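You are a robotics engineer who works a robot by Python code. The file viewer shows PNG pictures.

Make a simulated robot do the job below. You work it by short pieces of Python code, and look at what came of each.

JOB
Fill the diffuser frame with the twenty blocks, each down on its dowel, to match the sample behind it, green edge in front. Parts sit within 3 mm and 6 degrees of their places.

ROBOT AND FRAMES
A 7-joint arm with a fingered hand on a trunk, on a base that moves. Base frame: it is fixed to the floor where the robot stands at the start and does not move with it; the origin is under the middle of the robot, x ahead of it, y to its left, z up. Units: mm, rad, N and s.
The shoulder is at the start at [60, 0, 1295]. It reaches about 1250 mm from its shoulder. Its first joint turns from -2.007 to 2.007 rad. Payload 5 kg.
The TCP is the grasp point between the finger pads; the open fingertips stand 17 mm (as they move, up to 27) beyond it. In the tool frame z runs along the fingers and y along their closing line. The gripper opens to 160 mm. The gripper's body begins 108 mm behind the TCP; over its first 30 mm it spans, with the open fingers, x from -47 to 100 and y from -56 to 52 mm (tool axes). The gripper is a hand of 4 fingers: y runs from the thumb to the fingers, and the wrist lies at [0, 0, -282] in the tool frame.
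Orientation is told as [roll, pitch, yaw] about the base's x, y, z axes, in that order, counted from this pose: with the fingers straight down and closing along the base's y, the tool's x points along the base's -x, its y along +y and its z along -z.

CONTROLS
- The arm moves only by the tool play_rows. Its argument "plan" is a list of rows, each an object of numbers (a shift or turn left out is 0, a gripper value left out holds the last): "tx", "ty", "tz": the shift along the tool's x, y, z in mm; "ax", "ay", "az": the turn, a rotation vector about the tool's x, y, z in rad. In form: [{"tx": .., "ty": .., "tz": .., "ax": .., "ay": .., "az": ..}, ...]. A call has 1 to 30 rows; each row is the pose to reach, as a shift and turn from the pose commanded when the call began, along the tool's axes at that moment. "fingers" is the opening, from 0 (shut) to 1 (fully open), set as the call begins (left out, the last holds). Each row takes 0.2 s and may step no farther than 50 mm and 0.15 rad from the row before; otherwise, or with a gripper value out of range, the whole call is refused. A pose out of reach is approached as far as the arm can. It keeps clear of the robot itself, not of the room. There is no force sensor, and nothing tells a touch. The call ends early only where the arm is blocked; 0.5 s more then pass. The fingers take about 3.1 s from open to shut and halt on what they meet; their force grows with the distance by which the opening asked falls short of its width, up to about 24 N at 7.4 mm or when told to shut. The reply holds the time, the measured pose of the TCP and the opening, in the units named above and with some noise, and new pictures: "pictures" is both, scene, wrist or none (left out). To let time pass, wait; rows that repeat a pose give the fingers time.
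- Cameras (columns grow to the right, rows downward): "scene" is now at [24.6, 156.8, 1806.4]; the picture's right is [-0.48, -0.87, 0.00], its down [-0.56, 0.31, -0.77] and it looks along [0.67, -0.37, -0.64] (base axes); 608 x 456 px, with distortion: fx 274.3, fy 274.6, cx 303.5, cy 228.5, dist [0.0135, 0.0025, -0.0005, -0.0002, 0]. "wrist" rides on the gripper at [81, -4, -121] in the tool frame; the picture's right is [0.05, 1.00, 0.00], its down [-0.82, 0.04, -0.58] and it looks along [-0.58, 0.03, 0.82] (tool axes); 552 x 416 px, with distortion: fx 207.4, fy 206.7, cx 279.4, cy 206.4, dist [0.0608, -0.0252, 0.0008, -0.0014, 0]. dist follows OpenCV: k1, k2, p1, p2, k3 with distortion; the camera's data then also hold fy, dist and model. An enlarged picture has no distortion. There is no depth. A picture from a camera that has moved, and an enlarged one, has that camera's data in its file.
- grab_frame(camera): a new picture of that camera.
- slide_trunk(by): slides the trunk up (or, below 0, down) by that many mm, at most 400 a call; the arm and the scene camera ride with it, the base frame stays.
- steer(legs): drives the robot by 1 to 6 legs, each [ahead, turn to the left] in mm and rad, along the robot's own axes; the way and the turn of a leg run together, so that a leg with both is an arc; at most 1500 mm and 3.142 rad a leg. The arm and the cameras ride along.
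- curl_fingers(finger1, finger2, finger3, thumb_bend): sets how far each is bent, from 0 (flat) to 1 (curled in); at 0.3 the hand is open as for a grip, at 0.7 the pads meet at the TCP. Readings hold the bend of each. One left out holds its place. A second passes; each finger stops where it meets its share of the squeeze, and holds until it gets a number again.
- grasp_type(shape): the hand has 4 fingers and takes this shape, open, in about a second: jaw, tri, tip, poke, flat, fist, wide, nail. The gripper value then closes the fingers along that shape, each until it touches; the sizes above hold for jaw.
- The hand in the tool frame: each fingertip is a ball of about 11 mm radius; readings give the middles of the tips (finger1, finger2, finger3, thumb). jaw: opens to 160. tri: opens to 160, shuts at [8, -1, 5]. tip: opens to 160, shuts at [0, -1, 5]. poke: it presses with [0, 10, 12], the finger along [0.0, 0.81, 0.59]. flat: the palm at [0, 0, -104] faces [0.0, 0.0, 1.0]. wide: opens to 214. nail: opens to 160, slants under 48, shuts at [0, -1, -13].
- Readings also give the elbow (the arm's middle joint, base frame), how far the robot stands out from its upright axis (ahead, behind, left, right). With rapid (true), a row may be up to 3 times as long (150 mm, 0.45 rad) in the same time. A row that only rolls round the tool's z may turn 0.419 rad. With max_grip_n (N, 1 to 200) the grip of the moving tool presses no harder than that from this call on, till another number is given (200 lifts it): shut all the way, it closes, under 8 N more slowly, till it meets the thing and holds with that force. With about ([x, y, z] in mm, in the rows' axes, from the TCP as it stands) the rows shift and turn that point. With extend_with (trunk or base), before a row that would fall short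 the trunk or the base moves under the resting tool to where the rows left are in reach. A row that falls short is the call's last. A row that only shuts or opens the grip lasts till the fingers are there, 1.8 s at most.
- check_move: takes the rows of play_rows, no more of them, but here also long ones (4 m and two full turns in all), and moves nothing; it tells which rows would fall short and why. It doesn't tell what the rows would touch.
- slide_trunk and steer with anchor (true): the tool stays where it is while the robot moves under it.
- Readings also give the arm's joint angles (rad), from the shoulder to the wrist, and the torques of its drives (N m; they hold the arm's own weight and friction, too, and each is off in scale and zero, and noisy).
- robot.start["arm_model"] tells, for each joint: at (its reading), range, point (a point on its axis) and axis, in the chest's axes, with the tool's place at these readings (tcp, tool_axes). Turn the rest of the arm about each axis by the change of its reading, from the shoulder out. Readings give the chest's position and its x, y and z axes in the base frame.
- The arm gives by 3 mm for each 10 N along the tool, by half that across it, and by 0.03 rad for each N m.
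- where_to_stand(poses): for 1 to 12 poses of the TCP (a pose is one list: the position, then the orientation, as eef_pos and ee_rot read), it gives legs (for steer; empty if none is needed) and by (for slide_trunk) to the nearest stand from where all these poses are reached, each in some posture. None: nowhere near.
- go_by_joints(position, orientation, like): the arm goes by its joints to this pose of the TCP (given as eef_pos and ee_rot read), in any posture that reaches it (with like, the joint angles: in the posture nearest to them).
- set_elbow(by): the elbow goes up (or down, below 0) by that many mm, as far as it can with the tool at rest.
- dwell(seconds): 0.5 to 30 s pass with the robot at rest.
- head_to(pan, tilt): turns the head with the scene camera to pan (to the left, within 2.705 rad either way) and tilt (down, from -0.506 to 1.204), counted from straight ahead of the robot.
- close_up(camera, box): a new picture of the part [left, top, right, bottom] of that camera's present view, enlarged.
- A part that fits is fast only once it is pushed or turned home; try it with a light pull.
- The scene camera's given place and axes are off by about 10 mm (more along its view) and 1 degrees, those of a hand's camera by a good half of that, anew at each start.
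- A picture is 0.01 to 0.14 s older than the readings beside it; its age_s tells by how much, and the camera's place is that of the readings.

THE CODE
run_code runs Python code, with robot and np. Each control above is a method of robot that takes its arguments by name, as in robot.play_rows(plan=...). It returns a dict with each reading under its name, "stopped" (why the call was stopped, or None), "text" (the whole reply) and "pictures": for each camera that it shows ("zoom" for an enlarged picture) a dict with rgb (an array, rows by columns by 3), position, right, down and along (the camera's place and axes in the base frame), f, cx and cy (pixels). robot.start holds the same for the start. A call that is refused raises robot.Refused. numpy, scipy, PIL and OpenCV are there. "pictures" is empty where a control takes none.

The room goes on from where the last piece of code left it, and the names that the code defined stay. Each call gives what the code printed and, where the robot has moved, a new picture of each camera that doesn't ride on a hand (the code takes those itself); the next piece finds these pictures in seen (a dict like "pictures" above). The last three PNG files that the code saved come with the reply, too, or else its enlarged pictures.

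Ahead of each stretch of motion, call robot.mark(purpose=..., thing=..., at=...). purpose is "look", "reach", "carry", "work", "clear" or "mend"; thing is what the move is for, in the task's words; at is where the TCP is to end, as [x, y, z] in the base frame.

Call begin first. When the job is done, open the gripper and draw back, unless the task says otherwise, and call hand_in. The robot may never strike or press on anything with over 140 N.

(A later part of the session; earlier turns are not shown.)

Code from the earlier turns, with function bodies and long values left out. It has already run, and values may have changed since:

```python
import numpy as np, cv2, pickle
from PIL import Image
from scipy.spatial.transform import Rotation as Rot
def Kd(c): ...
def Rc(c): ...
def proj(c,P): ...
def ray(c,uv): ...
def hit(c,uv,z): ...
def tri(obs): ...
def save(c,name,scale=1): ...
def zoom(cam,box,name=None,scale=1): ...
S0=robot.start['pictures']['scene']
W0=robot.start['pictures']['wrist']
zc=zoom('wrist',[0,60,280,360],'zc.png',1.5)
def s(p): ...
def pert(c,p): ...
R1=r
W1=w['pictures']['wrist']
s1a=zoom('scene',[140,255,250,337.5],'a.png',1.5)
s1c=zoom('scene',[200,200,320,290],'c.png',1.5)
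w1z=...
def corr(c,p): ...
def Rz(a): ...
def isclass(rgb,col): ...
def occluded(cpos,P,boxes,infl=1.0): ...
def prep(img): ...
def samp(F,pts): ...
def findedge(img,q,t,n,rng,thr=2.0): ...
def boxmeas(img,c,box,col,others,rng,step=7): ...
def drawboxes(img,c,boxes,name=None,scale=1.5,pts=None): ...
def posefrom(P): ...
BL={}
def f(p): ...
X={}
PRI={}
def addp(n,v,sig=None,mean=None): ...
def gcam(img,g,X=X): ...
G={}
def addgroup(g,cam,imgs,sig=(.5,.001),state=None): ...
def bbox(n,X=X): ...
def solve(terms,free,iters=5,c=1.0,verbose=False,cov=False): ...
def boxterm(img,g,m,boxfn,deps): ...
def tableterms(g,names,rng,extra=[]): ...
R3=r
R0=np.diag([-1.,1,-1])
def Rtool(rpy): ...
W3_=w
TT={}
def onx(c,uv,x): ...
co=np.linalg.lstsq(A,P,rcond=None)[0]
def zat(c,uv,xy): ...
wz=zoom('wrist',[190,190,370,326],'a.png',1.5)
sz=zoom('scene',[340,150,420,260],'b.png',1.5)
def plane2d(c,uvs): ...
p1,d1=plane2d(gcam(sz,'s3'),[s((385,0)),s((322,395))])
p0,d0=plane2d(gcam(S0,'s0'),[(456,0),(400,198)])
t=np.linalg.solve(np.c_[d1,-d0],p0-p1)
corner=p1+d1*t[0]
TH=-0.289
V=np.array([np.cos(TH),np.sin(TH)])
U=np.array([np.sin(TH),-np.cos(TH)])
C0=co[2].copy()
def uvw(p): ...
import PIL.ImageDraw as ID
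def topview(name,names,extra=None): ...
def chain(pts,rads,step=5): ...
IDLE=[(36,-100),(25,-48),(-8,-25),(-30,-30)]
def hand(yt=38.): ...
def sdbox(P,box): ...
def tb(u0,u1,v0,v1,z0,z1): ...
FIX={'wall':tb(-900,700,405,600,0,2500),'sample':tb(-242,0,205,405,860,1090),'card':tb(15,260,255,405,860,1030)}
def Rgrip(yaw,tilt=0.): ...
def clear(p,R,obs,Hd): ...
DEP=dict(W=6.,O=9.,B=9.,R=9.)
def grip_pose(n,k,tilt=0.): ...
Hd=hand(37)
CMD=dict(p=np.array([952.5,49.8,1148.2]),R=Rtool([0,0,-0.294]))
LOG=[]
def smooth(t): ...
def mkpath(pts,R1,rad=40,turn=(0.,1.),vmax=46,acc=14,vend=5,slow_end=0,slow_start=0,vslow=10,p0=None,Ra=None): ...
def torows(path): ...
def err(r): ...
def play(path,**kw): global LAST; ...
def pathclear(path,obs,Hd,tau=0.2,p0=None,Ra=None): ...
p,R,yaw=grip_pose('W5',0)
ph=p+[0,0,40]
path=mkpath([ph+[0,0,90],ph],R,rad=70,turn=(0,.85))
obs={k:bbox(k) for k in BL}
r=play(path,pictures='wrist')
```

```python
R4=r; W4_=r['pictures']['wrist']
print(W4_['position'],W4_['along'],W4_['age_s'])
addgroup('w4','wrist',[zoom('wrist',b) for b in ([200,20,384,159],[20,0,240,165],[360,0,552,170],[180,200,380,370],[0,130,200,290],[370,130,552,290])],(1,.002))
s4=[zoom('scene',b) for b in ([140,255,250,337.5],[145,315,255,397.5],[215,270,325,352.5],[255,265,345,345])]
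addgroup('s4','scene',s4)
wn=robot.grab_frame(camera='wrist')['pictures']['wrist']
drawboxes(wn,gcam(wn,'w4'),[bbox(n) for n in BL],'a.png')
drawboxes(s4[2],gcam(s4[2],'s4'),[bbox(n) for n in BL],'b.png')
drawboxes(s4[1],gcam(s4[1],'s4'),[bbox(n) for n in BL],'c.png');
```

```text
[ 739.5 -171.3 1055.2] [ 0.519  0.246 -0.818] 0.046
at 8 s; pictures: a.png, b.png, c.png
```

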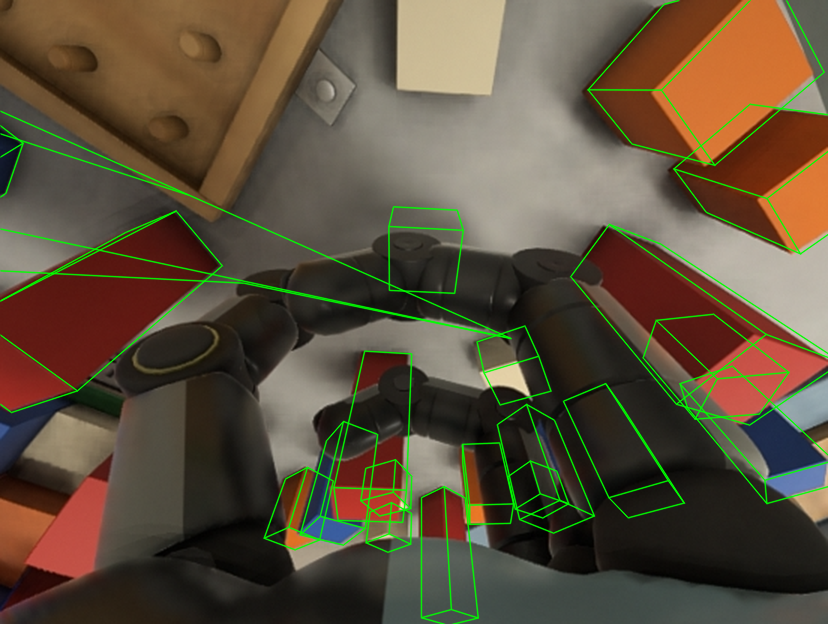

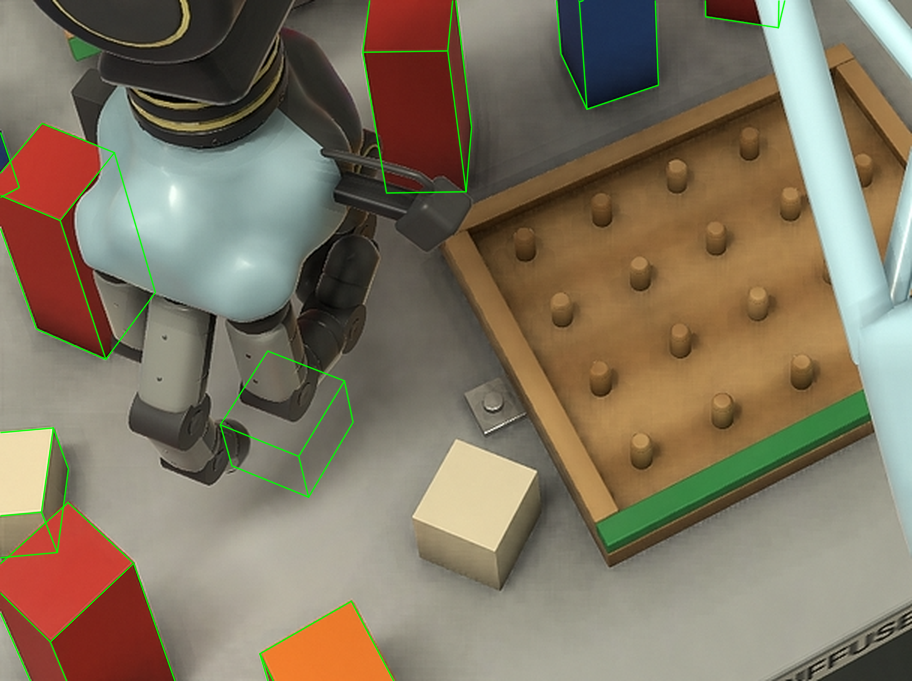

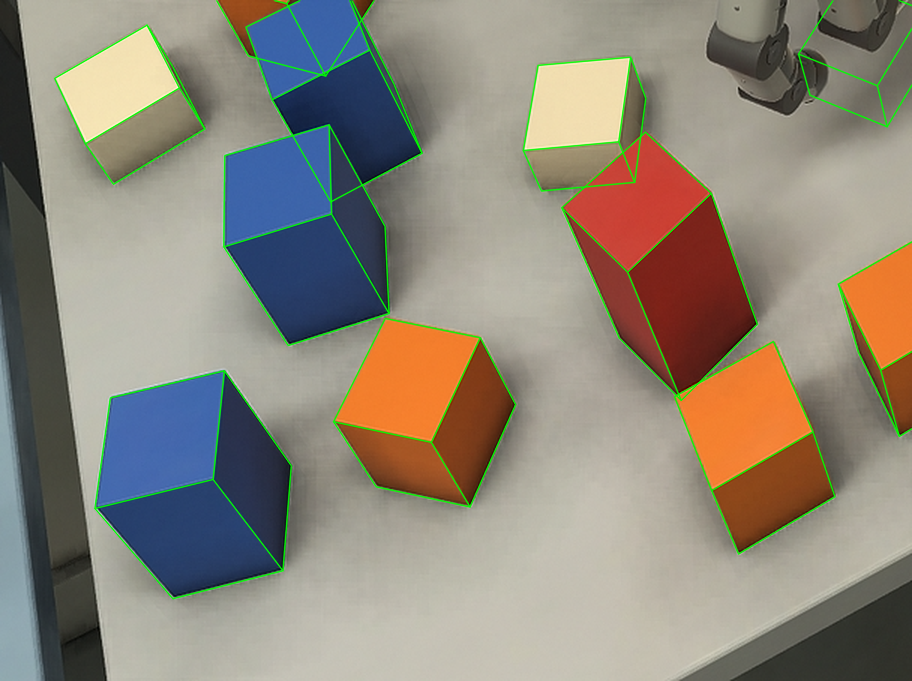

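```python
sA=zoom('scene',[245,305,305,350],'a.png',1.5)
wA=zoom('wrist',[200,0,384,139],'b.png',1.5)
W5old=X['W5'].copy()
cs=gcam(s4[2],'s4')
for h in (34.3,39.5):
    P=hit(cs,[s(p) for p in [(456,440),(537,472),(494,549),(413,516)]],X['zt'][0]+h);print(h,posefrom(P),np.linalg.norm(P-np.roll(P,1,0),axis=1))
Pb=hit(cs,[s((500,589))],X['zt'][0])[0];print('height',zat(cs,(494,549),Pb)-X['zt'][0])
print(hit(gcam(W4_,'w4'),[s(p) for p in[(391,85),(485,91),(472,190),(391,186)]],X['zt'][0]+34.3))
print(hit(gcam(wn,'w4'),[s(p) for p in[(492,95),(397,91)]],X['zt'][0]+34.3))
print(wn['position'],wn['along'],wn['age_s'],wA['position'])
```

```text
34.3 [ 717.571 -166.538    0.377] [38.3   39.312 38.279 38.475]
39.5 [ 715.091 -164.944    0.377] [38.08  39.087 38.059 38.254]
height 34.4037774537552
[[ 744.962 -181.58   896.294]
 [ 730.203 -145.539  896.294]
 [ 766.087 -130.155  896.294]
 [ 781.351 -166.911  896.294]]
[[ 730.226 -141.997  896.294]
 [ 745.843 -178.472  896.294]]
[ 739.5 -171.1 1055.4] [ 0.52   0.246 -0.818] 0.045 [ 739.5 -171.1 1055.4]
at 8 s; pictures: a.png, b.png
```

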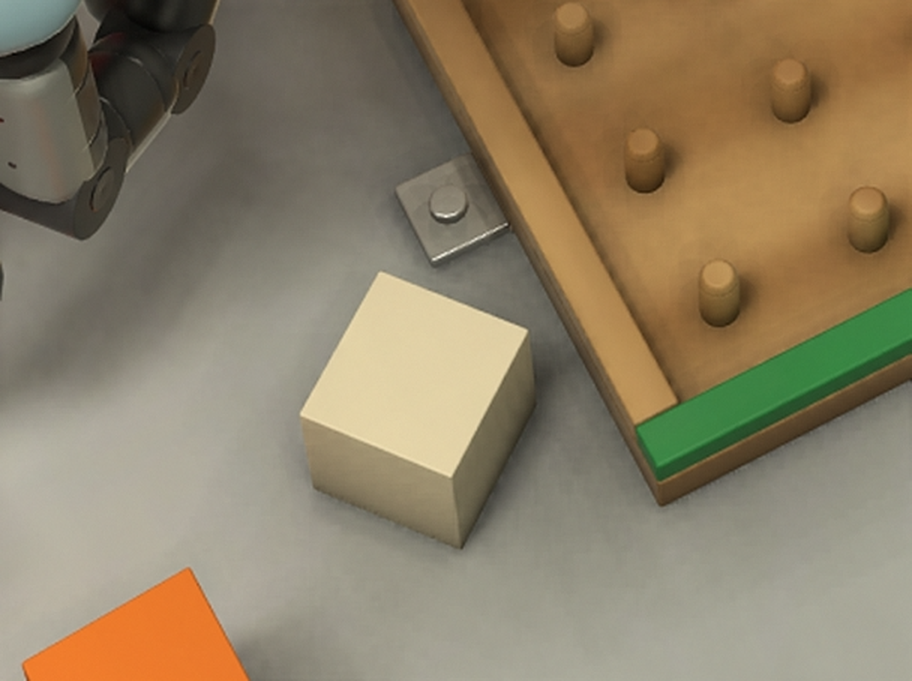

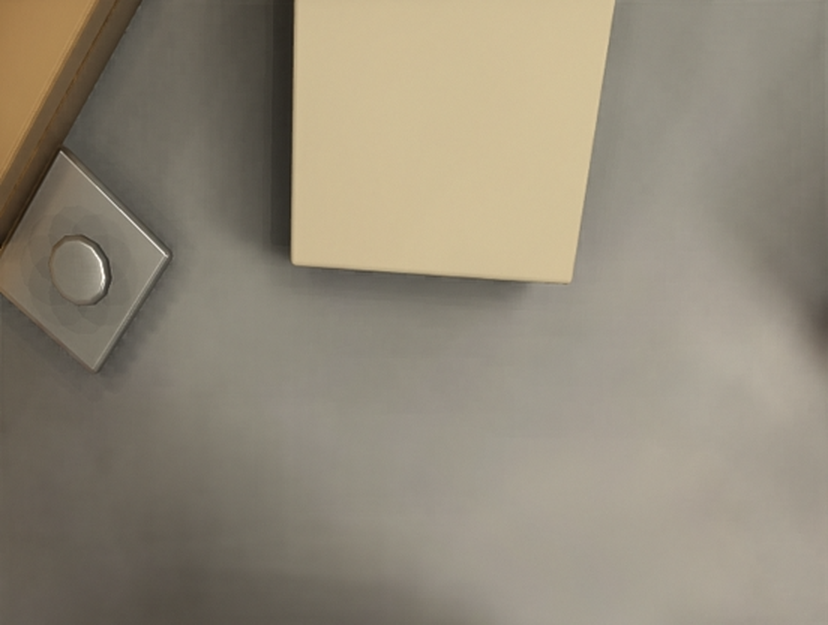

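```python
r=robot.dwell(seconds=0.5);print(r['text']);R5_=r
X['W5'][:]=[718.5,-167,.38];PRI['W5']=(X['W5'].copy(),np.array([50,50,1.]))
addp('W5old',W5old,[50,50,1])
names0=[n if n!='W5' else 'W5old' for n in BL]
for g in('s1','w1','s0','w0','w3','s3'): TT[g]=tableterms(g,names0,3)
G['s4']['imgs'].append(sA);G['w4']['imgs'].append(wA)
for rng in(12,8,4,3):
    for g in('w4','s4'): TT[g]=tableterms(g,list(BL),rng)
    if rng>5: solve(TT['w4']+TT['s4'],['dw4','ds4','W5'],iters=3,c=rng/4)
    else: sd=solve(sum(TT.values(),[]),list(X),iters=3,c=rng/5,verbose=True,cov=True)
    if rng==12: PRI['dw4']=(np.zeros(6),np.array([5,5,5,.01,.01,.01]))
    if rng==8: PRI['dw4']=(np.zeros(6),np.array([.5,.5,.5,.001,.001,.001]))
for n in X:
    if n[0] not in 'WOBR' or n=='W5': print(n,X[n]*([1,1,1,1e3,1e3,1e3] if len(X[n])==6 else 1),sd[n])
sB=zoom('scene',[215,270,325,352.5]);drawboxes(sB,gcam(sB,'s4'),[bbox(n) for n in BL],'a.png')
wn=robot.grab_frame(camera='wrist')['pictures']['wrist'];save(wn,'b.png',1.5)
def hand(yt=38.,f1='open',f3='open',yi=36.):
    d=yt-43.;e=yi-43
    f2=chain([(0,36,-100),(0,66+.45*d,-56),(0,58+.8*d,-17),(0,43+d,6.2)],[16,16,13.5,11])
    th=chain([(0,-40,-100),(0,-70-.45*d,-57),(0,-53-.8*d,-24),(0,-44-d,3.7)],[18,18,16,11])
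    idl=[chain([(x,y,z) for y,z in ([(36,-100),(35,-45),(0,-32),(-26,-47)] if st=='curl' else [(36,-100),(66+.45*e,-56),(58+.8*e,-17),(43+e,6.2)])],[15,15,13,11]) for x,st in((30,f1),(-30,f3))]
    palm=np.array([(x,y,z,22) for x in(-28,0,28) for y in(-34,0,32) for z in(-128,-150)])
    cam=np.array([(x,y,z,12) for x in(70,90) for y in(-12,4) for z in(-120,-135)])
    wr=chain([(0,0,-170),(0,0,-230),(0,0,-282)],[45,50,60],15)
    return np.concatenate([f2,th]+idl+[palm,cam,wr])
for st in(('open','open'),('open','curl')):
  print(st);Hd=hand(37,*st,yi=33)
  for col,gone in (('W',''),('O','W'),('B','WO')):
    for n in sorted(BL):
        if n[0]!=col: continue
        obs={k:bbox(k) for k in BL if k!=n and k[0] not in gone and (n,k)!=('O4','O5')};obs['wall']=FIX['wall']
        out=[]
        for k in(0,1,-1,-2):
            b=max((clear(*grip_pose(n,k,tl)[:2],obs,Hd),tl) for tl in(-.14,-.07,0,.07,.14,.21))
            out.append('%4.0f/%3.0f:%5.1f %-5s'%(np.degrees(grip_pose(n,k)[2]-TH),np.degrees(b[1]),*b[0]))
        print(n,' '.join(out))
```

```text
t: 8.6
eef_pos: [810.6, -136.3, 933.6]
ee_rot: [-0.001, 0.006, 0.39]
width: 43.4
shape: fingers
bend: [1.0, 0.54, 1.0, 0.45]
fingertips: [[30.6, -26.0, -53.2], [-0.3, 42.6, 6.2], [-29.8, -24.9, -53.1], [-0.3, -34.0, -3.9]]
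joint angles: [0.22, 0.771, 0.421, 2.117, -0.789, 0.417, -1.421]
joint torques: [0.44, -47.08, 6.52, -6.1, 0.1, 0.15, -0.28]
elbow: [614.3, -219.9, 1624.3]
trunk travel left (down, up): [-650.0, 340.0]
robot x, y, heading: [219.2, -31.7, -0.294]
stands out: [664.0, 310.0, 350.0, 350.0]
chest position: [220.1, -31.8, 1294.5]
chest axes: [[0.9573, -0.2892, -0.0001], [0.2892, 0.9573, -0.0001], [0.0001, 0.0, 1.0]]
head pan, tilt: [-0.506, 0.7]
0 8323 0.3114966086855671
1 8323 0.306307943746731
2 8323 0.30611439549563063
0 8335 0.2732215827772643
1 8335 0.27364173869623404
2 8335 0.27383161720526605
scene [ 0.792  4.491 -3.24  14.067  8.178  4.876] [2.346 3.162 3.507 0.001 0.002 0.002]
wrist [ 3.41   3.057  1.257 -3.69   4.24   0.247] [1.248 2.464 3.414 0.001 0.002 0.002]
S [39.689] [0.081]
zt [859.321] [4.089]
HW [34.485] [0.096]
HO [59.38] [0.138]
HB [84.457] [0.184]
HR [109.449] [0.228]
ds1 [ 0.056 -0.173  0.162  0.236  0.097 -0.093] [0.366 0.387 0.318 0.001 0.001 0.001]
dw1 [-0.256 -0.296  0.136  0.507 -0.522 -0.518] [0.36  0.355 0.333 0.001 0.001 0.001]
ds0 [ 1.123  0.935 -0.369 -0.507 -0.118 -0.226] [1.012 0.892 0.743 0.001 0.001 0.001]
dw0 [ 0.362  1.24  -0.821  1.101 -0.478  0.202] [0.878 0.855 0.752 0.001 0.001 0.001]
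W5 [ 719.274 -164.753    0.382] [1.178 1.289 0.004]
dw3 [ 0.205  0.186  0.072 -0.435  1.073 -0.211] [0.36  0.356 0.336 0.001 0.001 0.001]
ds3 [-0.008 -0.028 -0.091  0.137  0.033  0.004] [0.37  0.39  0.322 0.001 0.001 0.001]
dw4 [ 0.063  0.021 -0.108 -0.422 -0.345  0.684] [0.487 0.465 0.438 0.001 0.001 0.001]
ds4 [-0.168  0.128 -0.038 -0.148 -0.044  0.18 ] [0.361 0.383 0.318 0.001 0.001 0.001]
('open', 'open')
W1   -8/  8:  6.8 R1      82/ 12:-28.3 wall   -98/ -8:-25.6 wall  -188/ -8:-30.6 wall 
W2  -22/  8:-18.0 B1      68/ -4:  7.8 O1    -112/ 12:  5.1 O1    -202/ -8:-16.8 B1   
W3   12/ 12:-11.7 O2     102/ -8: 13.3 B2     -78/ 12: 16.4 R1    -168/ 12:-15.8 O2   
W4  -23/ 12:  3.2 B3      67/ -8:  3.7 R3    -113/ 12:  2.6 R2    -203/ -8: -2.7 B2   
W5   38/  4:  7.7 O5     128/ -8: 51.8 O5     -52/ 12: 34.8 O5    -142/ -8: 11.4 O5   
O1   -9/ 12: 10.4 wall    81/ 12:-25.9 wall   -99/ -8:-23.9 wall  -189/ -8:-28.7 wall 
O2  -43/  0: -1.0 R1      47/ -8:-12.9 B2    -133/  8: 14.0 B2    -223/ 12:-17.9 B2   
O3  -40/ -8:-12.3 B4      50/ 12:  2.7 B4    -130/  0:  6.0 B3    -220/ -4:  0.7 B4   
O4    3/ -8: 12.3 R3      93/  8:-21.3 R3     -87/ -8:-20.1 R3    -177/  8: 23.0 R3   
O5    4/  4: -7.5 O4      94/ -8: 11.2 O4     -86/ -8: 10.8 R3    -176/  0: -3.5 O4   
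B1    8/  4: 64.6 R2      98/ -8: 13.7 R2     -82/ 12: 23.6 R2    -172/  0: 40.7 R2   
B2    5/ -8: -5.8 B3      95/ 12: -9.7 B3     -85/ -8: -5.8 B3    -175/ 12: 23.4 B3   
B3   -9/ -8: 22.2 B2      81/ 12:-12.1 B2     -99/ 12:-13.2 B2    -189/  4:  7.0 B2   
B4  -14/ -8: 52.1 B3      76/ -8: 18.6 B3    -104/ 12: 14.5 B3    -194/ -8: 30.6 B3   
B5   -6/ 12:  5.3 R5      84/ -8: 44.0 R4     -96/ -8: 25.8 R5    -186/ -4: -0.4 R5   
('open', 'curl')
W1   -8/  4:  7.8 wall    82/ 12:-28.3 wall   -98/ -8:-25.6 wall  -188/ -8:-30.6 wall 
W2  -22/  8:-18.0 B1      68/ -4:  7.8 O1    -112/ 12: 10.1 O1    -202/ -8:-16.8 B1   
W3   12/ 12:-11.7 O2     102/ -8: 13.3 B2     -78/ 12: 15.9 O2    -168/ 12:-15.8 O2   
W4  -23/ 12:  3.2 B3      67/ -8:  3.7 R3    -113/ 12: 14.6 R2    -203/ -8: -2.7 B2   
W5   38/ 12: 11.0 O5     128/ 12: 40.9 O5     -52/ 12: 34.8 O5    -142/ -8: 11.4 O5   
O1   -9/ 12: 16.6 wall    81/ 12:-25.9 wall   -99/ -8:-23.9 wall  -189/ -8:-28.7 wall 
O2  -43/ -8:  4.3 B2      47/ -8:-12.9 B2    -133/  8: 14.0 B2    -223/ 12:  6.2 R1   
O3  -40/ -8:-12.3 B4      50/ 12: 19.3 B4    -130/ -4:  7.2 B3    -220/ -4:  0.7 B4   
O4    3/ 12: 13.0 R3      93/  8:-21.3 R3     -87/ -8:-20.1 R3    -177/  8: 23.0 R3   
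O5    4/  4: -7.5 O4      94/ 12: 31.1 O4     -86/ -8: 10.8 R3    -176/  0: -3.5 O4   
B1    8/  4: 64.6 R2      98/ -8: 13.7 R2     -82/ 12: 23.6 R2    -172/  4: 42.2 R2   
B2    5/ -8: -5.8 B3      95/ 12: -6.4 B3     -85/ -8: -5.8 B3    -175/ 12: 23.4 B3   
B3   -9/  8: 22.0 B2      81/ 12:-12.1 B2     -99/ 12:-13.2 B2    -189/  4:  7.0 B2   
B4  -14/ 12: 47.8 B3      76/ -8: 18.6 B3    -104/ 12: 14.6 B3    -194/ -8: 30.6 B3   
B5   -6/ 12:  5.3 R5      84/ 12: 44.7 R4     -96/ 12: 27.6 R5    -186/ -4: -0.4 R5
at 9 s; pictures: scene, a.png, b.png
```

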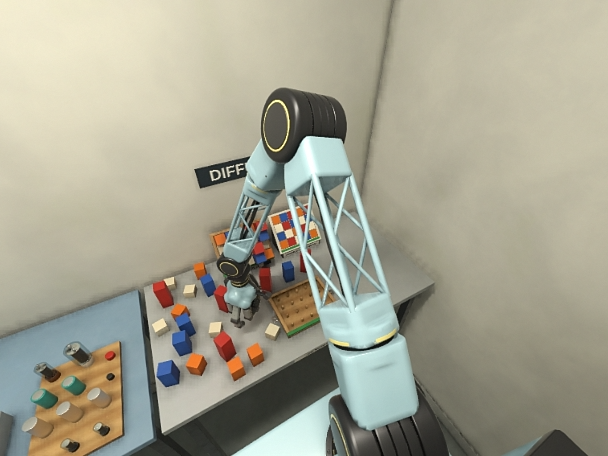

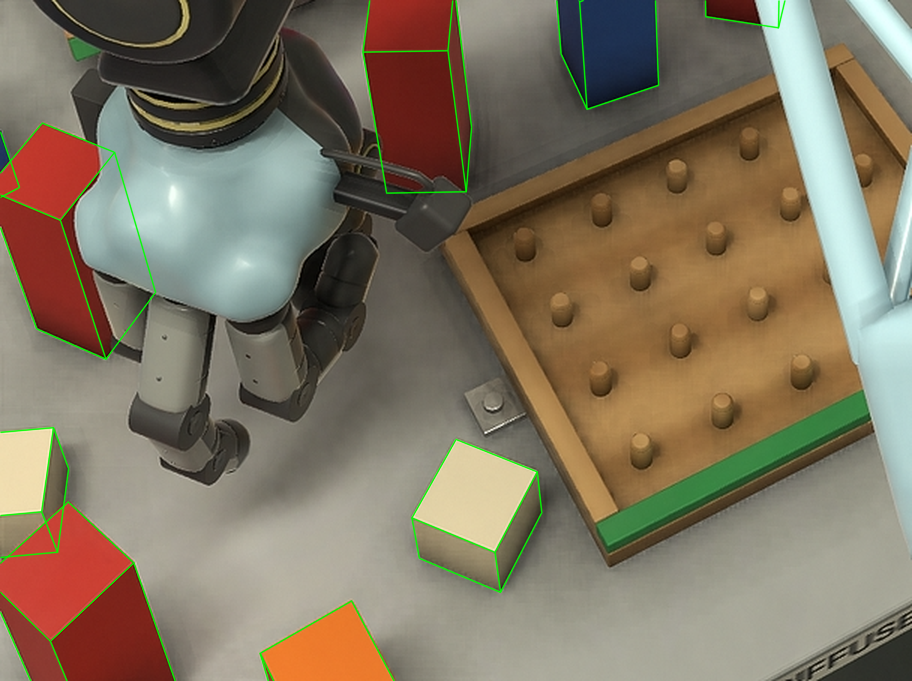

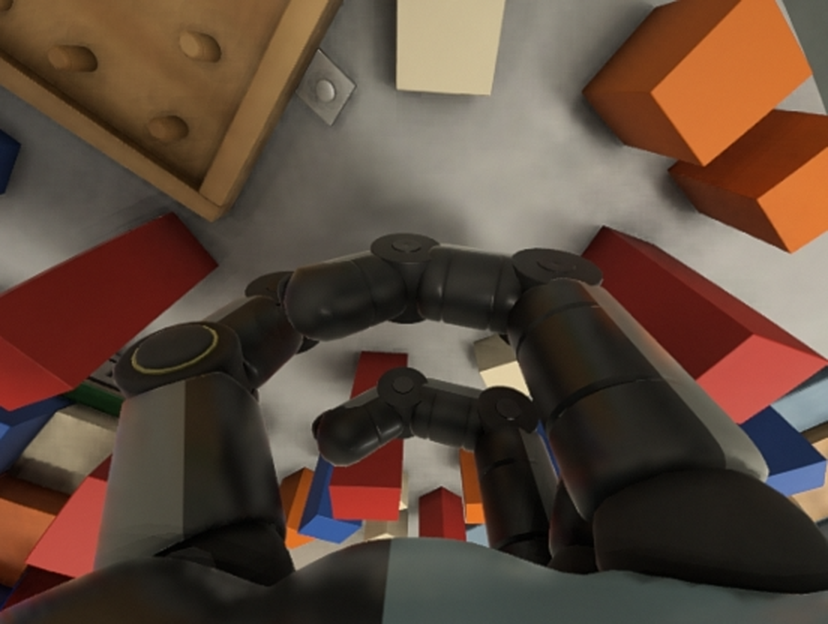

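```python
OPEN=dict(finger2=0.565,thumb_bend=0.565)
p,R,yaw=grip_pose('W5',0,0.0)
robot.mark(purpose='reach',thing='white block (at its new place)',at=p.tolist())
r=robot.curl_fingers(finger1=0.58,finger3=0.86,**OPEN);print(r['bend'],r['fingertips'])
ph=p+[0,0,30]
path=mkpath([ph+[0,0,12],ph],R,rad=30)
obs={k:bbox(k) for k in BL};obs.update(FIX)
print(len(path),pathclear(path,obs,hand(40)),p)
r=play(path);print(r['bend'],r['fingertips'])
wn=robot.grab_frame(camera='wrist')['pictures']['wrist'];save(wn,'a.png',1.5)
sB=zoom('scene',[225,285,315,352],'b.png',1.5)
```

```text
[0.82, 0.56, 0.9, 0.56] [[30.8, -4.1, -22.6], [0.1, 38.3, 6.4], [-29.8, -19.9, -31.9], [-0.1, -29.9, -3.2]]
5 (15.7, 'O5', 5) [ 719.013 -164.103  892.806]
t 11.4 rows 5 at [718.5, -164.7, 919.6] off [-0.5 -0.6 -3.2] [-1.  2. -0.] stopped None
[0.63, 0.56, 0.86, 0.56] [[29.2, 26.2, 0.1], [0.1, 38.3, 6.4], [-29.8, -17.4, -22.1], [0.0, -41.1, 4.0]]
at 11 s; pictures: scene, a.png, b.png
```

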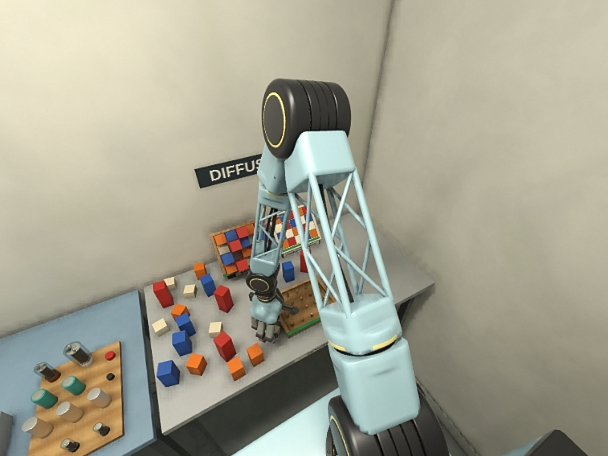

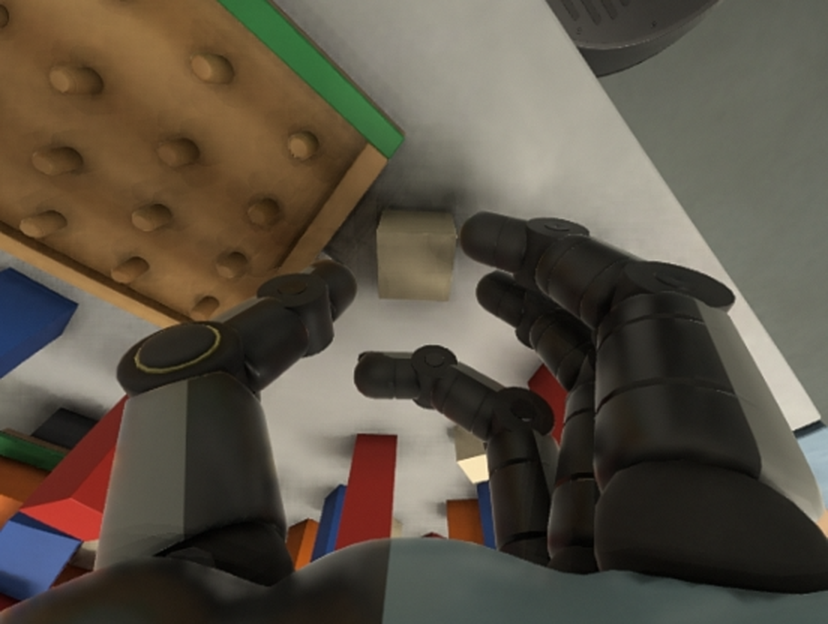

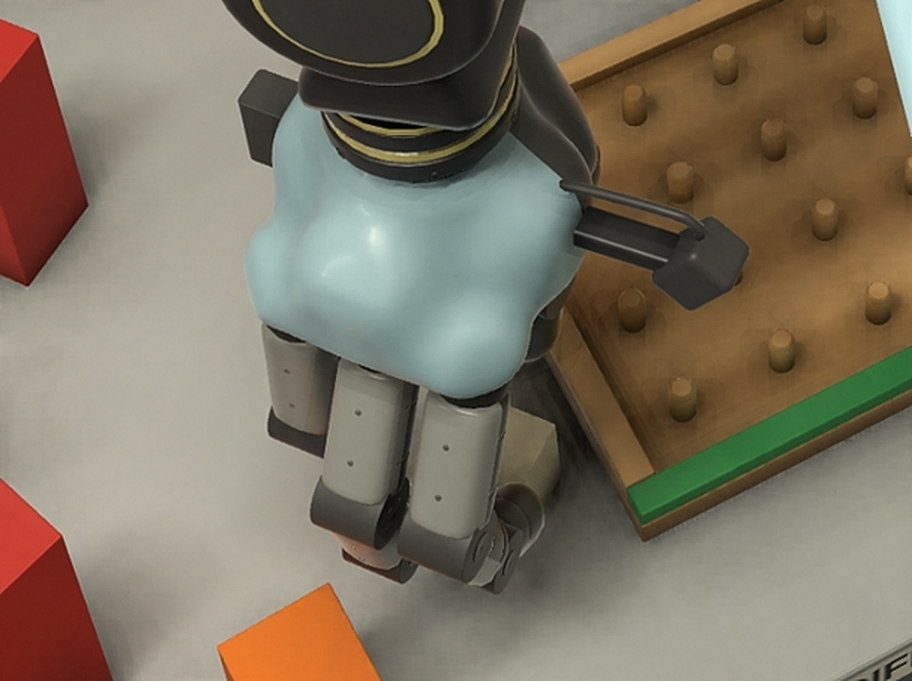

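```python
R6=r
addgroup('w6','wrist',[zoom('wrist',b) for b in ([185,115,365,250],[0,0,160,120],[120,0,290,128],[0,100,180,235],[200,220,330,318])],(.5,.001))
addgroup('s6','scene',[zoom('scene',b) for b in ([140,255,250,337.5],[145,315,255,397.5],[265,255,345,315],[270,285,340,340],[200,200,320,290])])
for rng in(8,4,3):
    for g in('w6','s6'): TT[g]=tableterms(g,list(BL),rng)
    solve(TT['w6']+TT['s6'],['dw6','ds6'],iters=3,c=rng/4)
print(X['dw6'],X['ds6'])
def toolpose(img):
    # the tool's pose from the camera's given place (nominal mount)
    Rt=Rc(img).T@RCM; return img['position']-Rt@PCM,Rt
# nominal mount, averaged over readings
mm=[]
for rr,ww in((robot.start,W0),(R3,W3_),(R4,W4_),(R6,wn)):
    Rt=Rtool(rr['ee_rot']); mm.append((Rc(ww)@Rt,(ww['position']-rr['eef_pos'])@Rt)); print(mm[-1][1],mm[-1][0].ravel())
RCM=Rot.from_matrix([m[0] for m in mm]).mean().as_matrix();PCM=np.array([81.,-4,-121])
def circ(c,P,rad,n=60):
    v=P-c['position'];d=np.linalg.norm(v);v=v/d;a=np.cross(v,[.3,.5,.8]);a/=np.linalg.norm(a);b=np.cross(v,a)
    t=np.linspace(0,2*np.pi,n,endpoint=False);k=rad/d
    dirs=np.sqrt(1-k*k)*(np.outer(np.cos(t),a)+np.outer(np.sin(t),b))-k*v
    return P+rad*dirs,dirs
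im=G['w6']['imgs'][0];c=gcam(im,'w6');pt,Rt=toolpose(im)
pts=np.concatenate([proj(c,circ(c,pt+Rt@np.array(t),11,30)[0]) for t in R6['fingertips']])
drawboxes(im,c,[bbox('W5')],'a.png',pts=pts)
im=G['w6']['imgs'][4];c=gcam(im,'w6');drawboxes(im,c,[],'b.png',pts=proj(c,circ(c,pt+Rt@np.array(R6['fingertips'][2]),11,30)[0]))
save(G['w6']['imgs'][2],'c.png',1.5)
```

```text
[-0.308 -0.244  1.627  0.001 -0.001  0.001] [-0.087  0.015 -0.086  0.     0.    -0.   ]
[  81.4     -6.121 -120.594] [ 0.052  0.999 -0.001 -0.815  0.042 -0.577 -0.576  0.031  0.817]
[  80.845   -4.531 -120.591] [ 0.054  0.999 -0.002 -0.815  0.043 -0.578 -0.577  0.033  0.816]
[  79.684   -5.184 -121.519] [ 0.053  0.999 -0.001 -0.814  0.043 -0.58  -0.579  0.031  0.815]
[  80.698   -4.968 -123.339] [ 0.051  0.999 -0.001 -0.815  0.041 -0.578 -0.577  0.03   0.816]
at 11 s; pictures: a.png, b.png, c.png
```

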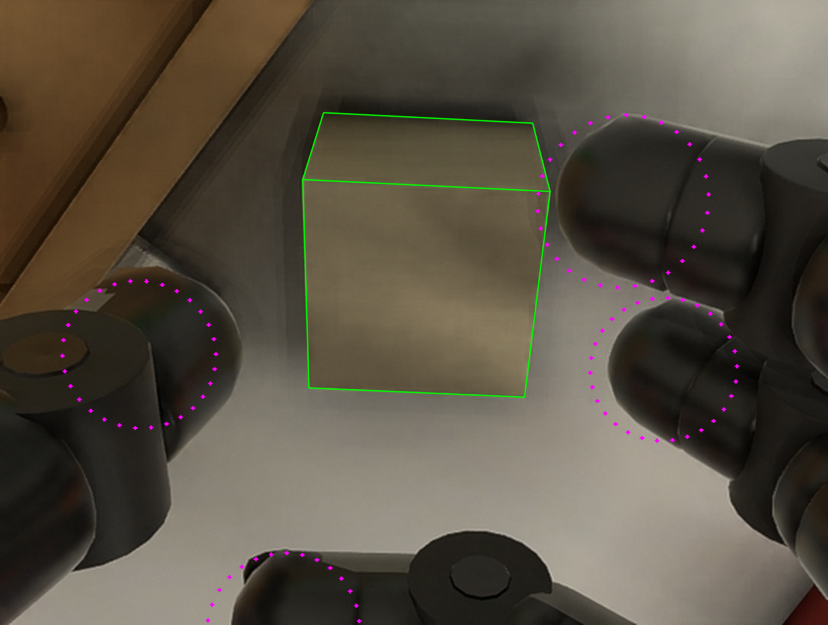

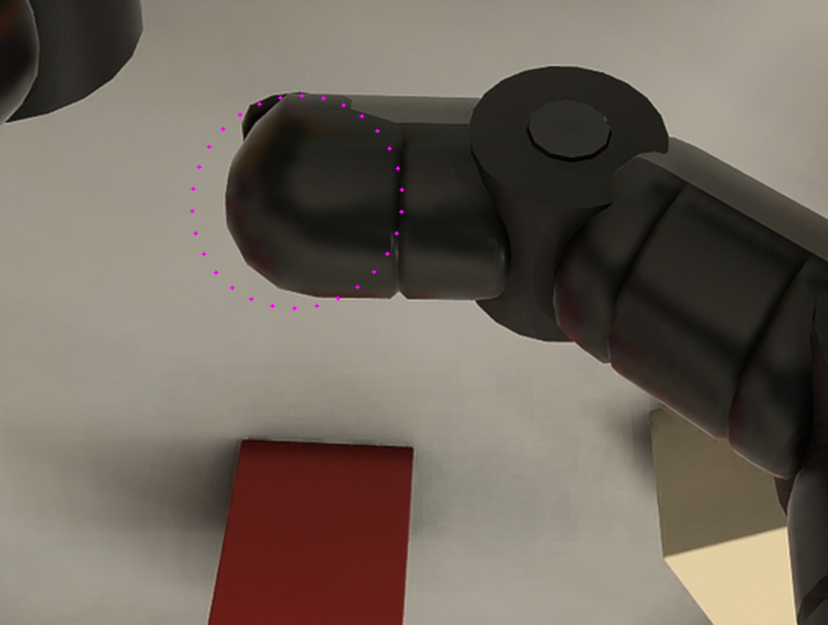

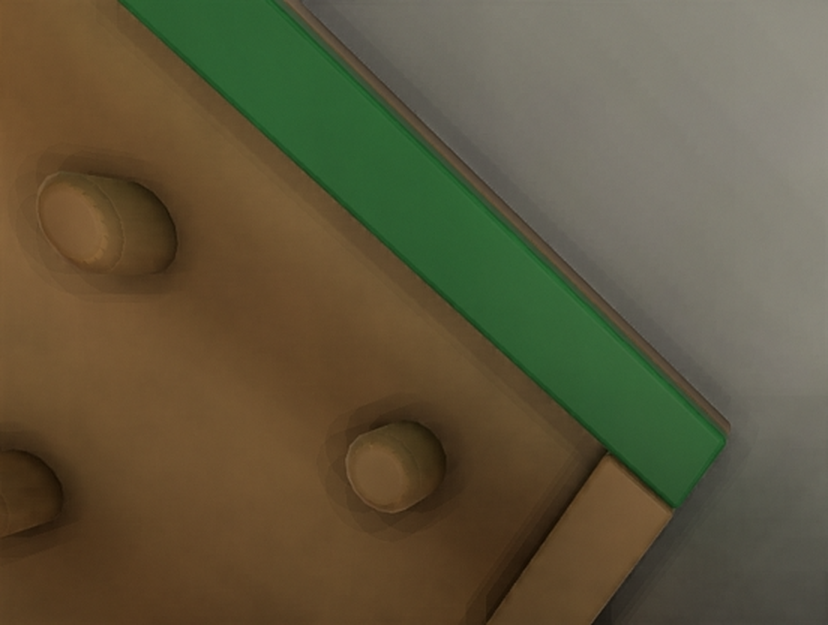

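```python
# true tool frame as seen from the (corrected) wrist camera: rotation from the adjustment, place from the fingertips
addp('pc',[81,-5,-121.3],[4,4,5]); addp('rf',10.7,1); addp('rt',12,1.5)
def toolcam(img,X=X):
    R=Rot.from_rotvec(X['wrist'][3:]).as_matrix()@RCM
    c={k:v for k,v in img.items() if k not in('rgb','_f')}; c['position']=X['pc'].copy(); c['right'],c['down'],c['along']=R; return c
def tipterm(img,tip,rn,dist,rng,nm):
    c=toolcam(img);P,dirs=circ(c,np.array(tip),X[rn][0],60); dist=np.array(dist,float)/np.linalg.norm(dist)
    q=proj(c,P);n=proj(c,P+dirs*.1)-q;n/=np.linalg.norm(n,axis=1)[:,None];t=np.c_[-n[:,1],n[:,0]]
    Hh,Ww=img['rgb'].shape[:2]
    k=(dirs@dist>-0.05)&(q[:,0]>rng+4)&(q[:,0]<Ww-rng-5)&(q[:,1]>rng+4)&(q[:,1]<Hh-rng-5)
    if k.sum()<3: return None
    q,n,t,dirs=q[k],n[k],t[k],dirs[k];off,pk,ok=findedge(img,q,t,n,rng,4);e=q+off[:,None]*n;F=prep(img)
    ok&=(samp(F,e-2.5*n).max(1)<75)&(samp(F,e+3*n).max(1)>70)
    if ok.sum()<3: return None
    e=e[ok]; 
    if nm not in X: addp(nm,[0,0,0],.4)
    v0=ray(dict(c,right=np.eye(3)[0],down=np.eye(3)[1],along=np.eye(3)[2]),e); sc=img['f']/150/2
    def fn(X):
        c=toolcam(img,X);v=v0@Rc(c); return (np.linalg.norm(np.cross(np.array(tip)+X[nm]-c['position'],v),axis=1)-X[rn][0])*sc
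    return (['pc',rn,nm],fn,.3),e
wz3=wz
TIPS=[(G['w6']['imgs'][0],R6['fingertips'][1],'rf',(0,-.6,.8),'t62'),(G['w6']['imgs'][0],R6['fingertips'][3],'rt',(0,.4,.9),'t6t'),(G['w6']['imgs'][4],R6['fingertips'][2],'rf',(0,-1,0),'t63'),
(w1z[4],[0,-92,3.6],'rt',(0,-.1,1),'t1t'),(W1,[30,90,6.6],'rf',(0,0,1),'t11'),(W1,[0,90,6.6],'rf',(0,0,1),'t12'),(W1,[-30,90,6.6],'rf',(0,0,1),'t13'),(W1,[0,-92,3.6],'rt',(0,-.1,1),'t1t'),
(zc,[0,-92,3.6],'rt',(0,-.1,1),'t1t'),(W0,[30,90,6.6],'rf',(0,0,1),'t11'),(W0,[0,90,6.6],'rf',(0,0,1),'t12'),(W0,[-30,90,6.6],'rf',(0,0,1),'t13')]
for rng in(8,5,3):
    tt=[(tipterm(a,b,c_,d,rng if a['f']>300 else max(2,rng/2),e),e) for a,b,c_,d,e in TIPS]
    T=[t[0] for t,e in tt if t]
    fr=['pc','rf','rt']+sorted({e for t,e in tt if t}); sd=solve(T,fr,iters=4,c=1,cov=True)
    print(X['pc'],sd['pc'],X['rf'],X['rt'])
for t,e in tt:
    if t: print(e,len(t[1]),X[e],t[0][1](X).mean().round(2),t[0][1](X).std().round(2))
print('adjustment says',PCM+[0,-1,0]+RCM.T@X['wrist'][:3])
im=G['w6']['imgs'][0];c=toolcam(im)
drawboxes(im,c,[],'a.png',pts=np.concatenate([proj(c,circ(c,np.array(t),X['rt' if i==3 else 'rf'][0],30)[0]) for i,t in enumerate(R6['fingertips'])]))
im=W1;c=toolcam(im)
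drawboxes(im,c,[],'b.png',scale=2,pts=np.concatenate([proj(c,circ(c,np.array(t),X['rt' if i==3 else 'rf'][0],16)[0]) for i,t in enumerate(R1['fingertips'])]));
```

```text
[  79.023   -3.473 -123.181] [0.411 0.37  0.537] [10.549] [11.681]
[  78.391   -3.312 -122.677] [0.373 0.315 0.504] [10.617] [11.993]
[  78.267   -3.23  -122.533] [0.37  0.31  0.499] [10.598] [12.082]
t62 25 [ 0.023  0.348 -0.059] -0.24 0.25
t6t 10 [ 0.033 -0.214 -0.023] -0.25 0.17
t63 22 [-0.014 -0.064 -0.067] 0.17 0.31
t1t 15 [0.015 0.114 0.065] 0.01 0.35
t11 29 [ 0.059 -0.084  0.074] -0.01 0.21
t12 27 [-0.033 -0.092  0.044] -0.02 0.22
t13 23 [-0.056 -0.024 -0.027] -0.03 0.12
t1t 19 [0.015 0.114 0.065] -0.09 0.21
t1t 27 [0.015 0.114 0.065] 0.28 0.34
t11 22 [ 0.059 -0.084  0.074] 0.15 0.15
t12 20 [-0.033 -0.092  0.044] -0.01 0.31
t13 23 [-0.056 -0.024 -0.027] -0.02 0.11
adjustment says [  77.962   -1.427 -121.746]
at 11 s; pictures: a.png, b.png
```

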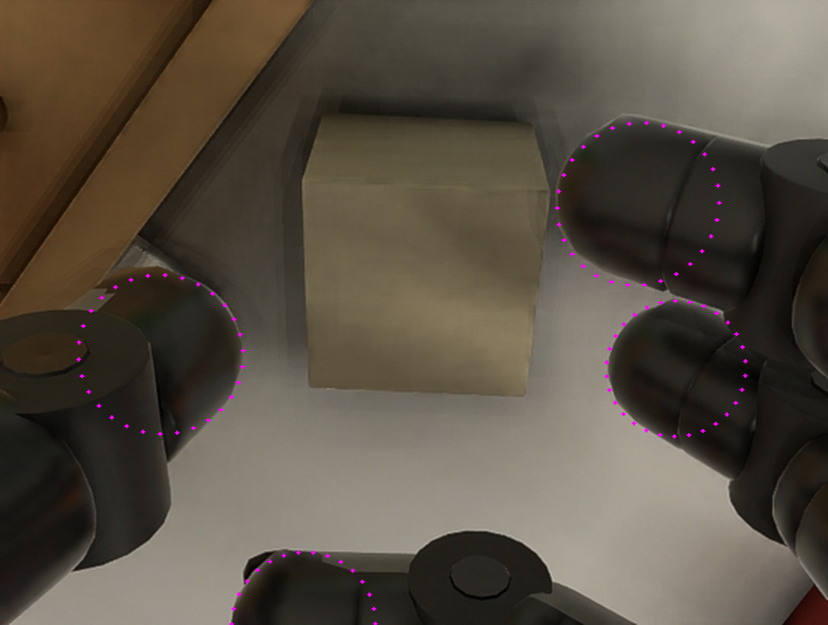

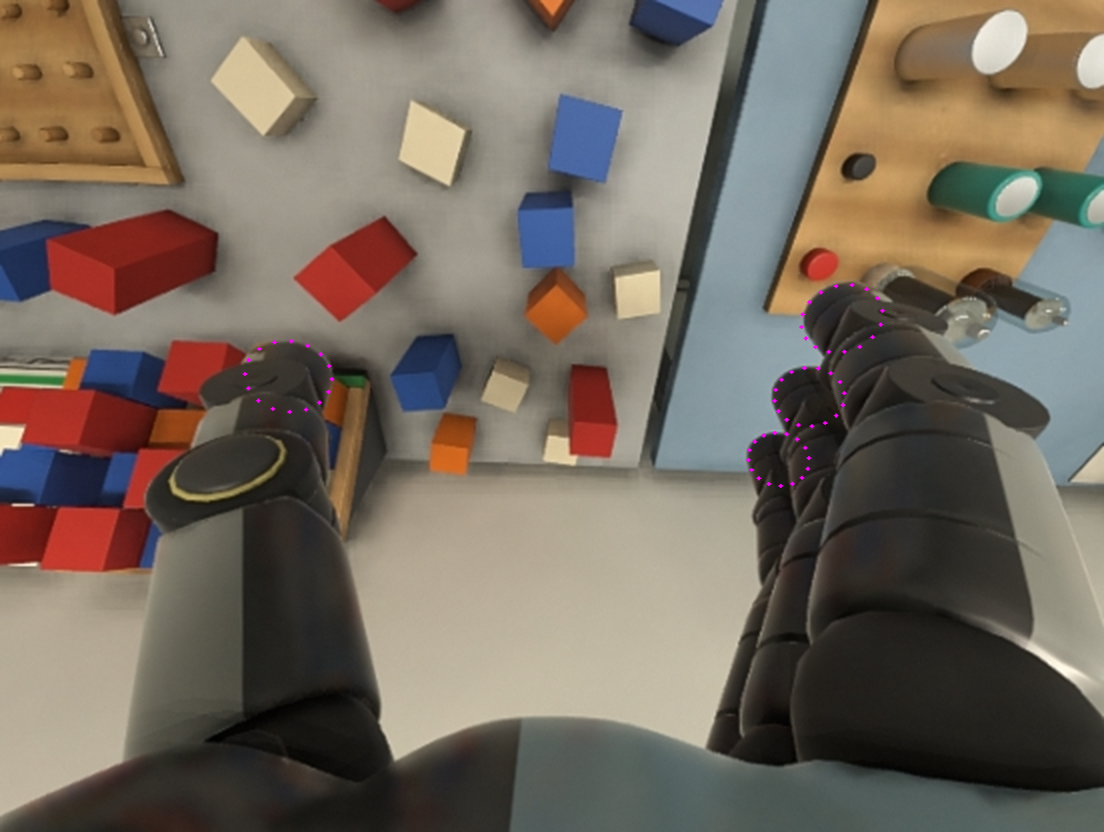

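```python
PCM=np.array([80.8,-4.4,-121.3])
PRI['wrist']=(np.r_[RCM@(X['pc']-PCM),0,0,0],np.array([.6,.6,.6,.007,.007,.007]))
for g in G:
    if g[0]=='w' and g!='w0': PRI['d'+g]=(np.zeros(6),np.array([.9,.9,.9,.001,.001,.001]))
addp('F',[724.5,-329,-0.289],[20,20,.1])
addp('fp',[40.9,.3,10,12,8,5.8,16,4.3,2.5],[1,2,2,2,2,1,2,1,1.5])  # pitch, margin, rim w, plate, rim h, dowel r, dowel h, top r, taper h
def fA(x=(),y=(),z=()):
    A=np.zeros((3,9))
    for k,d in enumerate((x,y,z)):
        for i,v in dict(d).items(): A[k,i]=v
    return A
def fpts(A,X=X): return np.r_[X['F'][:2],X['zt'][0]]+(A@X['fp'])@Rz(X['F'][2]).T
def cellxy(i,j,X=X): return (np.r_[X['F'][:2],0]+Rz(X['F'][2])@np.array([(j-1.5)*X['fp'][0],(2-i)*X['fp'][0],0]))[:2]
def zfloor(X=X): return X['zt'][0]+X['fp'][3]
def framesamples(cpos):
    cl=(cpos-np.r_[X['F'][:2],X['zt'][0]])@Rz(X['F'][2]);fp=X['fp'];A=[];Tn=[];kind=[]
    half=[2*fp[0]+fp[1],2.5*fp[0]+fp[1]];hp=[2,2.5]
    for ax in(0,1):
        for sg in(-1,1):
            for outer in(0,1):
                for top in(0,1):
                    pos=half[ax]+outer*fp[2]
                    if not top and ((outer and sg*cl[ax]<pos+25) or (not outer and sg*cl[ax]>pos-25)): continue
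                    if top and abs(sg*cl[ax]-pos)<20: continue
                    if not top and not outer: continue
                    for t in np.linspace(-.95,.95,40):
                        a={0:sg*hp[ax],1:sg,2:sg*outer};b={0:t*hp[1-ax]};z={3:1,4:1} if top else({} if outer else {3:1})
                        A.append(fA(a,b,z) if ax==0 else fA(b,a,z));Tn.append(np.eye(3)[1-ax]);kind.append(-1)
    for i in range(5):
        for j in range(4):
            x0,y0=j-1.5,2-i;d=cl[:2]-np.array([x0,y0])*fp[0];az=np.arctan2(d[1],d[0]);tl=np.linalg.norm(d)/(cl[2]-fp[3]-10)
            def add(a,ri,z,tn): A.append(fA({0:x0,ri:np.cos(a)},{0:y0,ri:np.sin(a)},z));Tn.append(tn);kind.append(i*4+j)
            if tl>.12:
                for a in np.linspace(-1.2,1.2,7): add(az+a,5,{3:1},[-np.sin(az+a),np.cos(az+a),0])
            if tl>.3:
                for sg in(-1,1):
                    for h in(.2,.45,.7): add(az+sg*np.pi/2,5,{3:1,6:h},[0,0,1])
            if tl>.7:
                for a in np.linspace(-.7,.7,4): add(az+np.pi+a,7,{3:1,6:1},[-np.sin(az+a),np.cos(az+a),0])
    return np.array(A),np.array(Tn,float)@Rz(X['F'][2]).T,np.array(kind)
def handocc(cpos,P,tool,Hd):
    pt,Rt=tool;Cs=pt+Hd[:,:3]@Rt.T;k=np.linalg.norm(Cs-cpos,axis=1)>Hd[:,3]+22;Cs=Cs[k];rr=Hd[k,3]+2
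    d=P-cpos;L=np.linalg.norm(d,axis=1);d=d/L[:,None];t=d@(Cs-cpos).T;d2=((Cs-cpos)**2).sum(1)[None]-t*t
    return ((d2<rr**2)&(t>0)&(t<L[:,None])).any(1)
def frameterm(img,g,rng,boxes,tool=None,skip=(),ret=False):
    c=gcam(img,g);A,Tn,kind=framesamples(c['position']);P=fpts(A);Hh,Ww=img['rgb'].shape[:2]
    k=((P-c['position'])@Rc(c)[2]>30)&~np.isin(kind,list(skip));A,Tn,P,kind=A[k],Tn[k],P[k],kind[k]
    q=proj(c,P);k=(q[:,0]>rng+4)&(q[:,0]<Ww-rng-5)&(q[:,1]>rng+4)&(q[:,1]<Hh-rng-5)&~occluded(c['position'],P,boxes,2.)
    if tool is not None: k&=~handocc(c['position'],P,tool,hand(35,'open','curl'))
    if k.sum()<4: return None
    A,Tn,P,q,kind=A[k],Tn[k],P[k],q[k],kind[k];t=proj(c,P+Tn*.1)-q;t/=np.linalg.norm(t,axis=1)[:,None];n=np.c_[-t[:,1],t[:,0]]
    off,pk,ok=findedge(img,q,t,n,rng,2.0);e=q+off[:,None]*n;F=prep(img);a=samp(F,e+2.5*n);b=samp(F,e-2.5*n)
    wa=isclass(a,'F')|isclass(a,'G');wb=isclass(b,'F')|isclass(b,'G');ok&=np.where(kind<0,wa|wb,wa&wb)
    if ok.sum()<4: return None
    A,e,n=A[ok],e[ok],n[ok]
    term=([G[g]['cam'],'d'+g,'F','fp','zt'],lambda X:((proj(gcam(img,g,X),fpts(A,X))-e)*n).sum(1),1.0)
    return (term,e,q,kind[ok]) if ret else term
FT={}
def frameterms(g,rng,boxes,tool=None,skip=()): return [t for t in (frameterm(im,g,rng,boxes,tool,skip) for im in G[g]['imgs']) if t]
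bx=[bbox(n) for n in BL]
for rng in(9,6,4):
    for g in('s4','s6','w3','w4','w6'): FT[g]=frameterms(g,rng,bx)
    solve(sum(FT.values(),[]),['F'] if rng>6 else ['F','fp'],iters=4,c=rng/4,verbose=False);print(X['F'],X['fp'])
for it in range(2):
    for g in('s4','s6','w3','w4','w6','s1','w1'): FT[g]=frameterms(g,3,bx)
    fr=[n for n in X if n not in('pc','rf','rt') and n[0]!='t']
    sd=solve(sum(TT.values(),[])+sum(FT.values(),[]),fr,iters=3,c=.6,verbose=True,cov=True)
for n in fr:
    if n[0] not in 'WOBR' or n=='W5': print(n,X[n]*([1,1,1,1e3,1e3,1e3] if len(X[n])==6 else 1),sd[n])
for nm,g,k in(('a.png','s4',3),('b.png','w6',1),('c.png','w6',2)):
    im=G[g]['imgs'][k];t,e,q,kind=frameterm(im,g,3,bx,ret=True);drawboxes(im,gcam(im,g),[],nm,pts=q);print(np.std(t[1](X)),len(e),len(q))
def truetool(g):
    c=gcam(G[g]['imgs'][0],g);Rcm=Rot.from_rotvec(X['wrist'][3:]).as_matrix()@RCM;Rt=Rc(c).T@Rcm;return c['position']-Rt@X['pc'],Rt
pt,Rt=truetool('w6');print(pt,pt-CMD['p'],Rot.from_matrix(Rt@CMD['R'].T).as_rotvec()*1000)
print('block top in tool',(np.r_[X['W5'][:2],X['zt'][0]+X['HW'][0]]-pt)@Rt)
```

```text
[ 725.472 -329.767   -0.288] [40.9  0.3 10.  12.   8.   5.8 16.   4.3  2.5]
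[ 725.703 -330.75    -0.289] [41.003  0.767 11.608 11.92   7.141  5.007 15.957  3.277  2.5  ]
[ 725.67  -330.743   -0.289] [41.018  0.738 11.699 11.841  7.245  4.936 16.132  3.244  2.5  ]
0 13401 0.32255112521548
1 13401 0.31384064430643444
2 13401 0.31303750934064856
0 13405 0.3136108545695352
1 13405 0.3135258233617428
2 13405 0.3134992693950097
scene [ 2.656  3.39  -1.201 14.047  8.974  5.125] [1.385 0.901 1.758 0.001 0.002 0.001]
wrist [ 1.222  2.996  0.583 -3.177  3.746  1.073] [0.565 0.575 0.587 0.001 0.001 0.002]
S [39.623] [0.076]
zt [860.759] [0.948]
HW [34.347] [0.086]
HO [59.232] [0.128]
HB [84.256] [0.172]
HR [109.201] [0.213]
ds1 [ 0.143 -0.254  0.106  0.303  0.102 -0.159] [0.338 0.362 0.278 0.001 0.001 0.001]
dw1 [-0.439 -0.132  0.165  0.67  -0.643 -0.786] [0.534 0.548 0.474 0.001 0.001 0.001]
ds0 [ 1.551  1.038 -0.367 -0.628 -0.262 -0.075] [0.885 0.846 0.644 0.001 0.001 0.001]
dw0 [-0.208  1.231 -0.926  0.82  -0.338  0.062] [0.874 0.848 0.784 0.001 0.001 0.001]
W5 [ 719.158 -166.648    0.384] [0.719 0.715 0.003]
dw3 [ 0.093  0.437  0.126 -0.49   1.141 -0.514] [0.535 0.549 0.48  0.001 0.001 0.001]
ds3 [-0.028 -0.    -0.095  0.082  0.013  0.045] [0.351 0.374 0.294 0.001 0.001 0.001]
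dw4 [ 0.641 -0.108 -0.882 -1.032 -0.072  0.498] [0.522 0.536 0.478 0.001 0.001 0.001]
ds4 [-0.003  0.052 -0.018 -0.028  0.014 -0.01 ] [0.325 0.348 0.271 0.001 0.001 0.001]
dw6 [ 0.197 -0.258  1.123  0.581 -0.265  0.809] [0.59  0.612 0.464 0.001 0.001 0.001]
ds6 [-0.267  0.11   0.044 -0.102 -0.     0.179] [0.33  0.353 0.27  0.001 0.001 0.001]
F [ 725.681 -332.268   -0.288] [0.87  0.84  0.002]
fp [40.924  0.745 11.677 11.788  7.225  4.937 16.074  3.256  2.5  ] [0.079 0.028 0.034 0.065 0.05  0.018 0.198 0.162 1.5  ]
0.6937255241882176 505 692
0.6413311309326144 94 96
0.4519552864770562 47 48
[ 719.276 -164.717  920.59 ] [ 0.264 -0.614 -2.216] [-1.456  1.57  -1.102]
block top in tool [ 0.777 -1.729 25.487]
at 11 s; pictures: a.png, b.png, c.png
```

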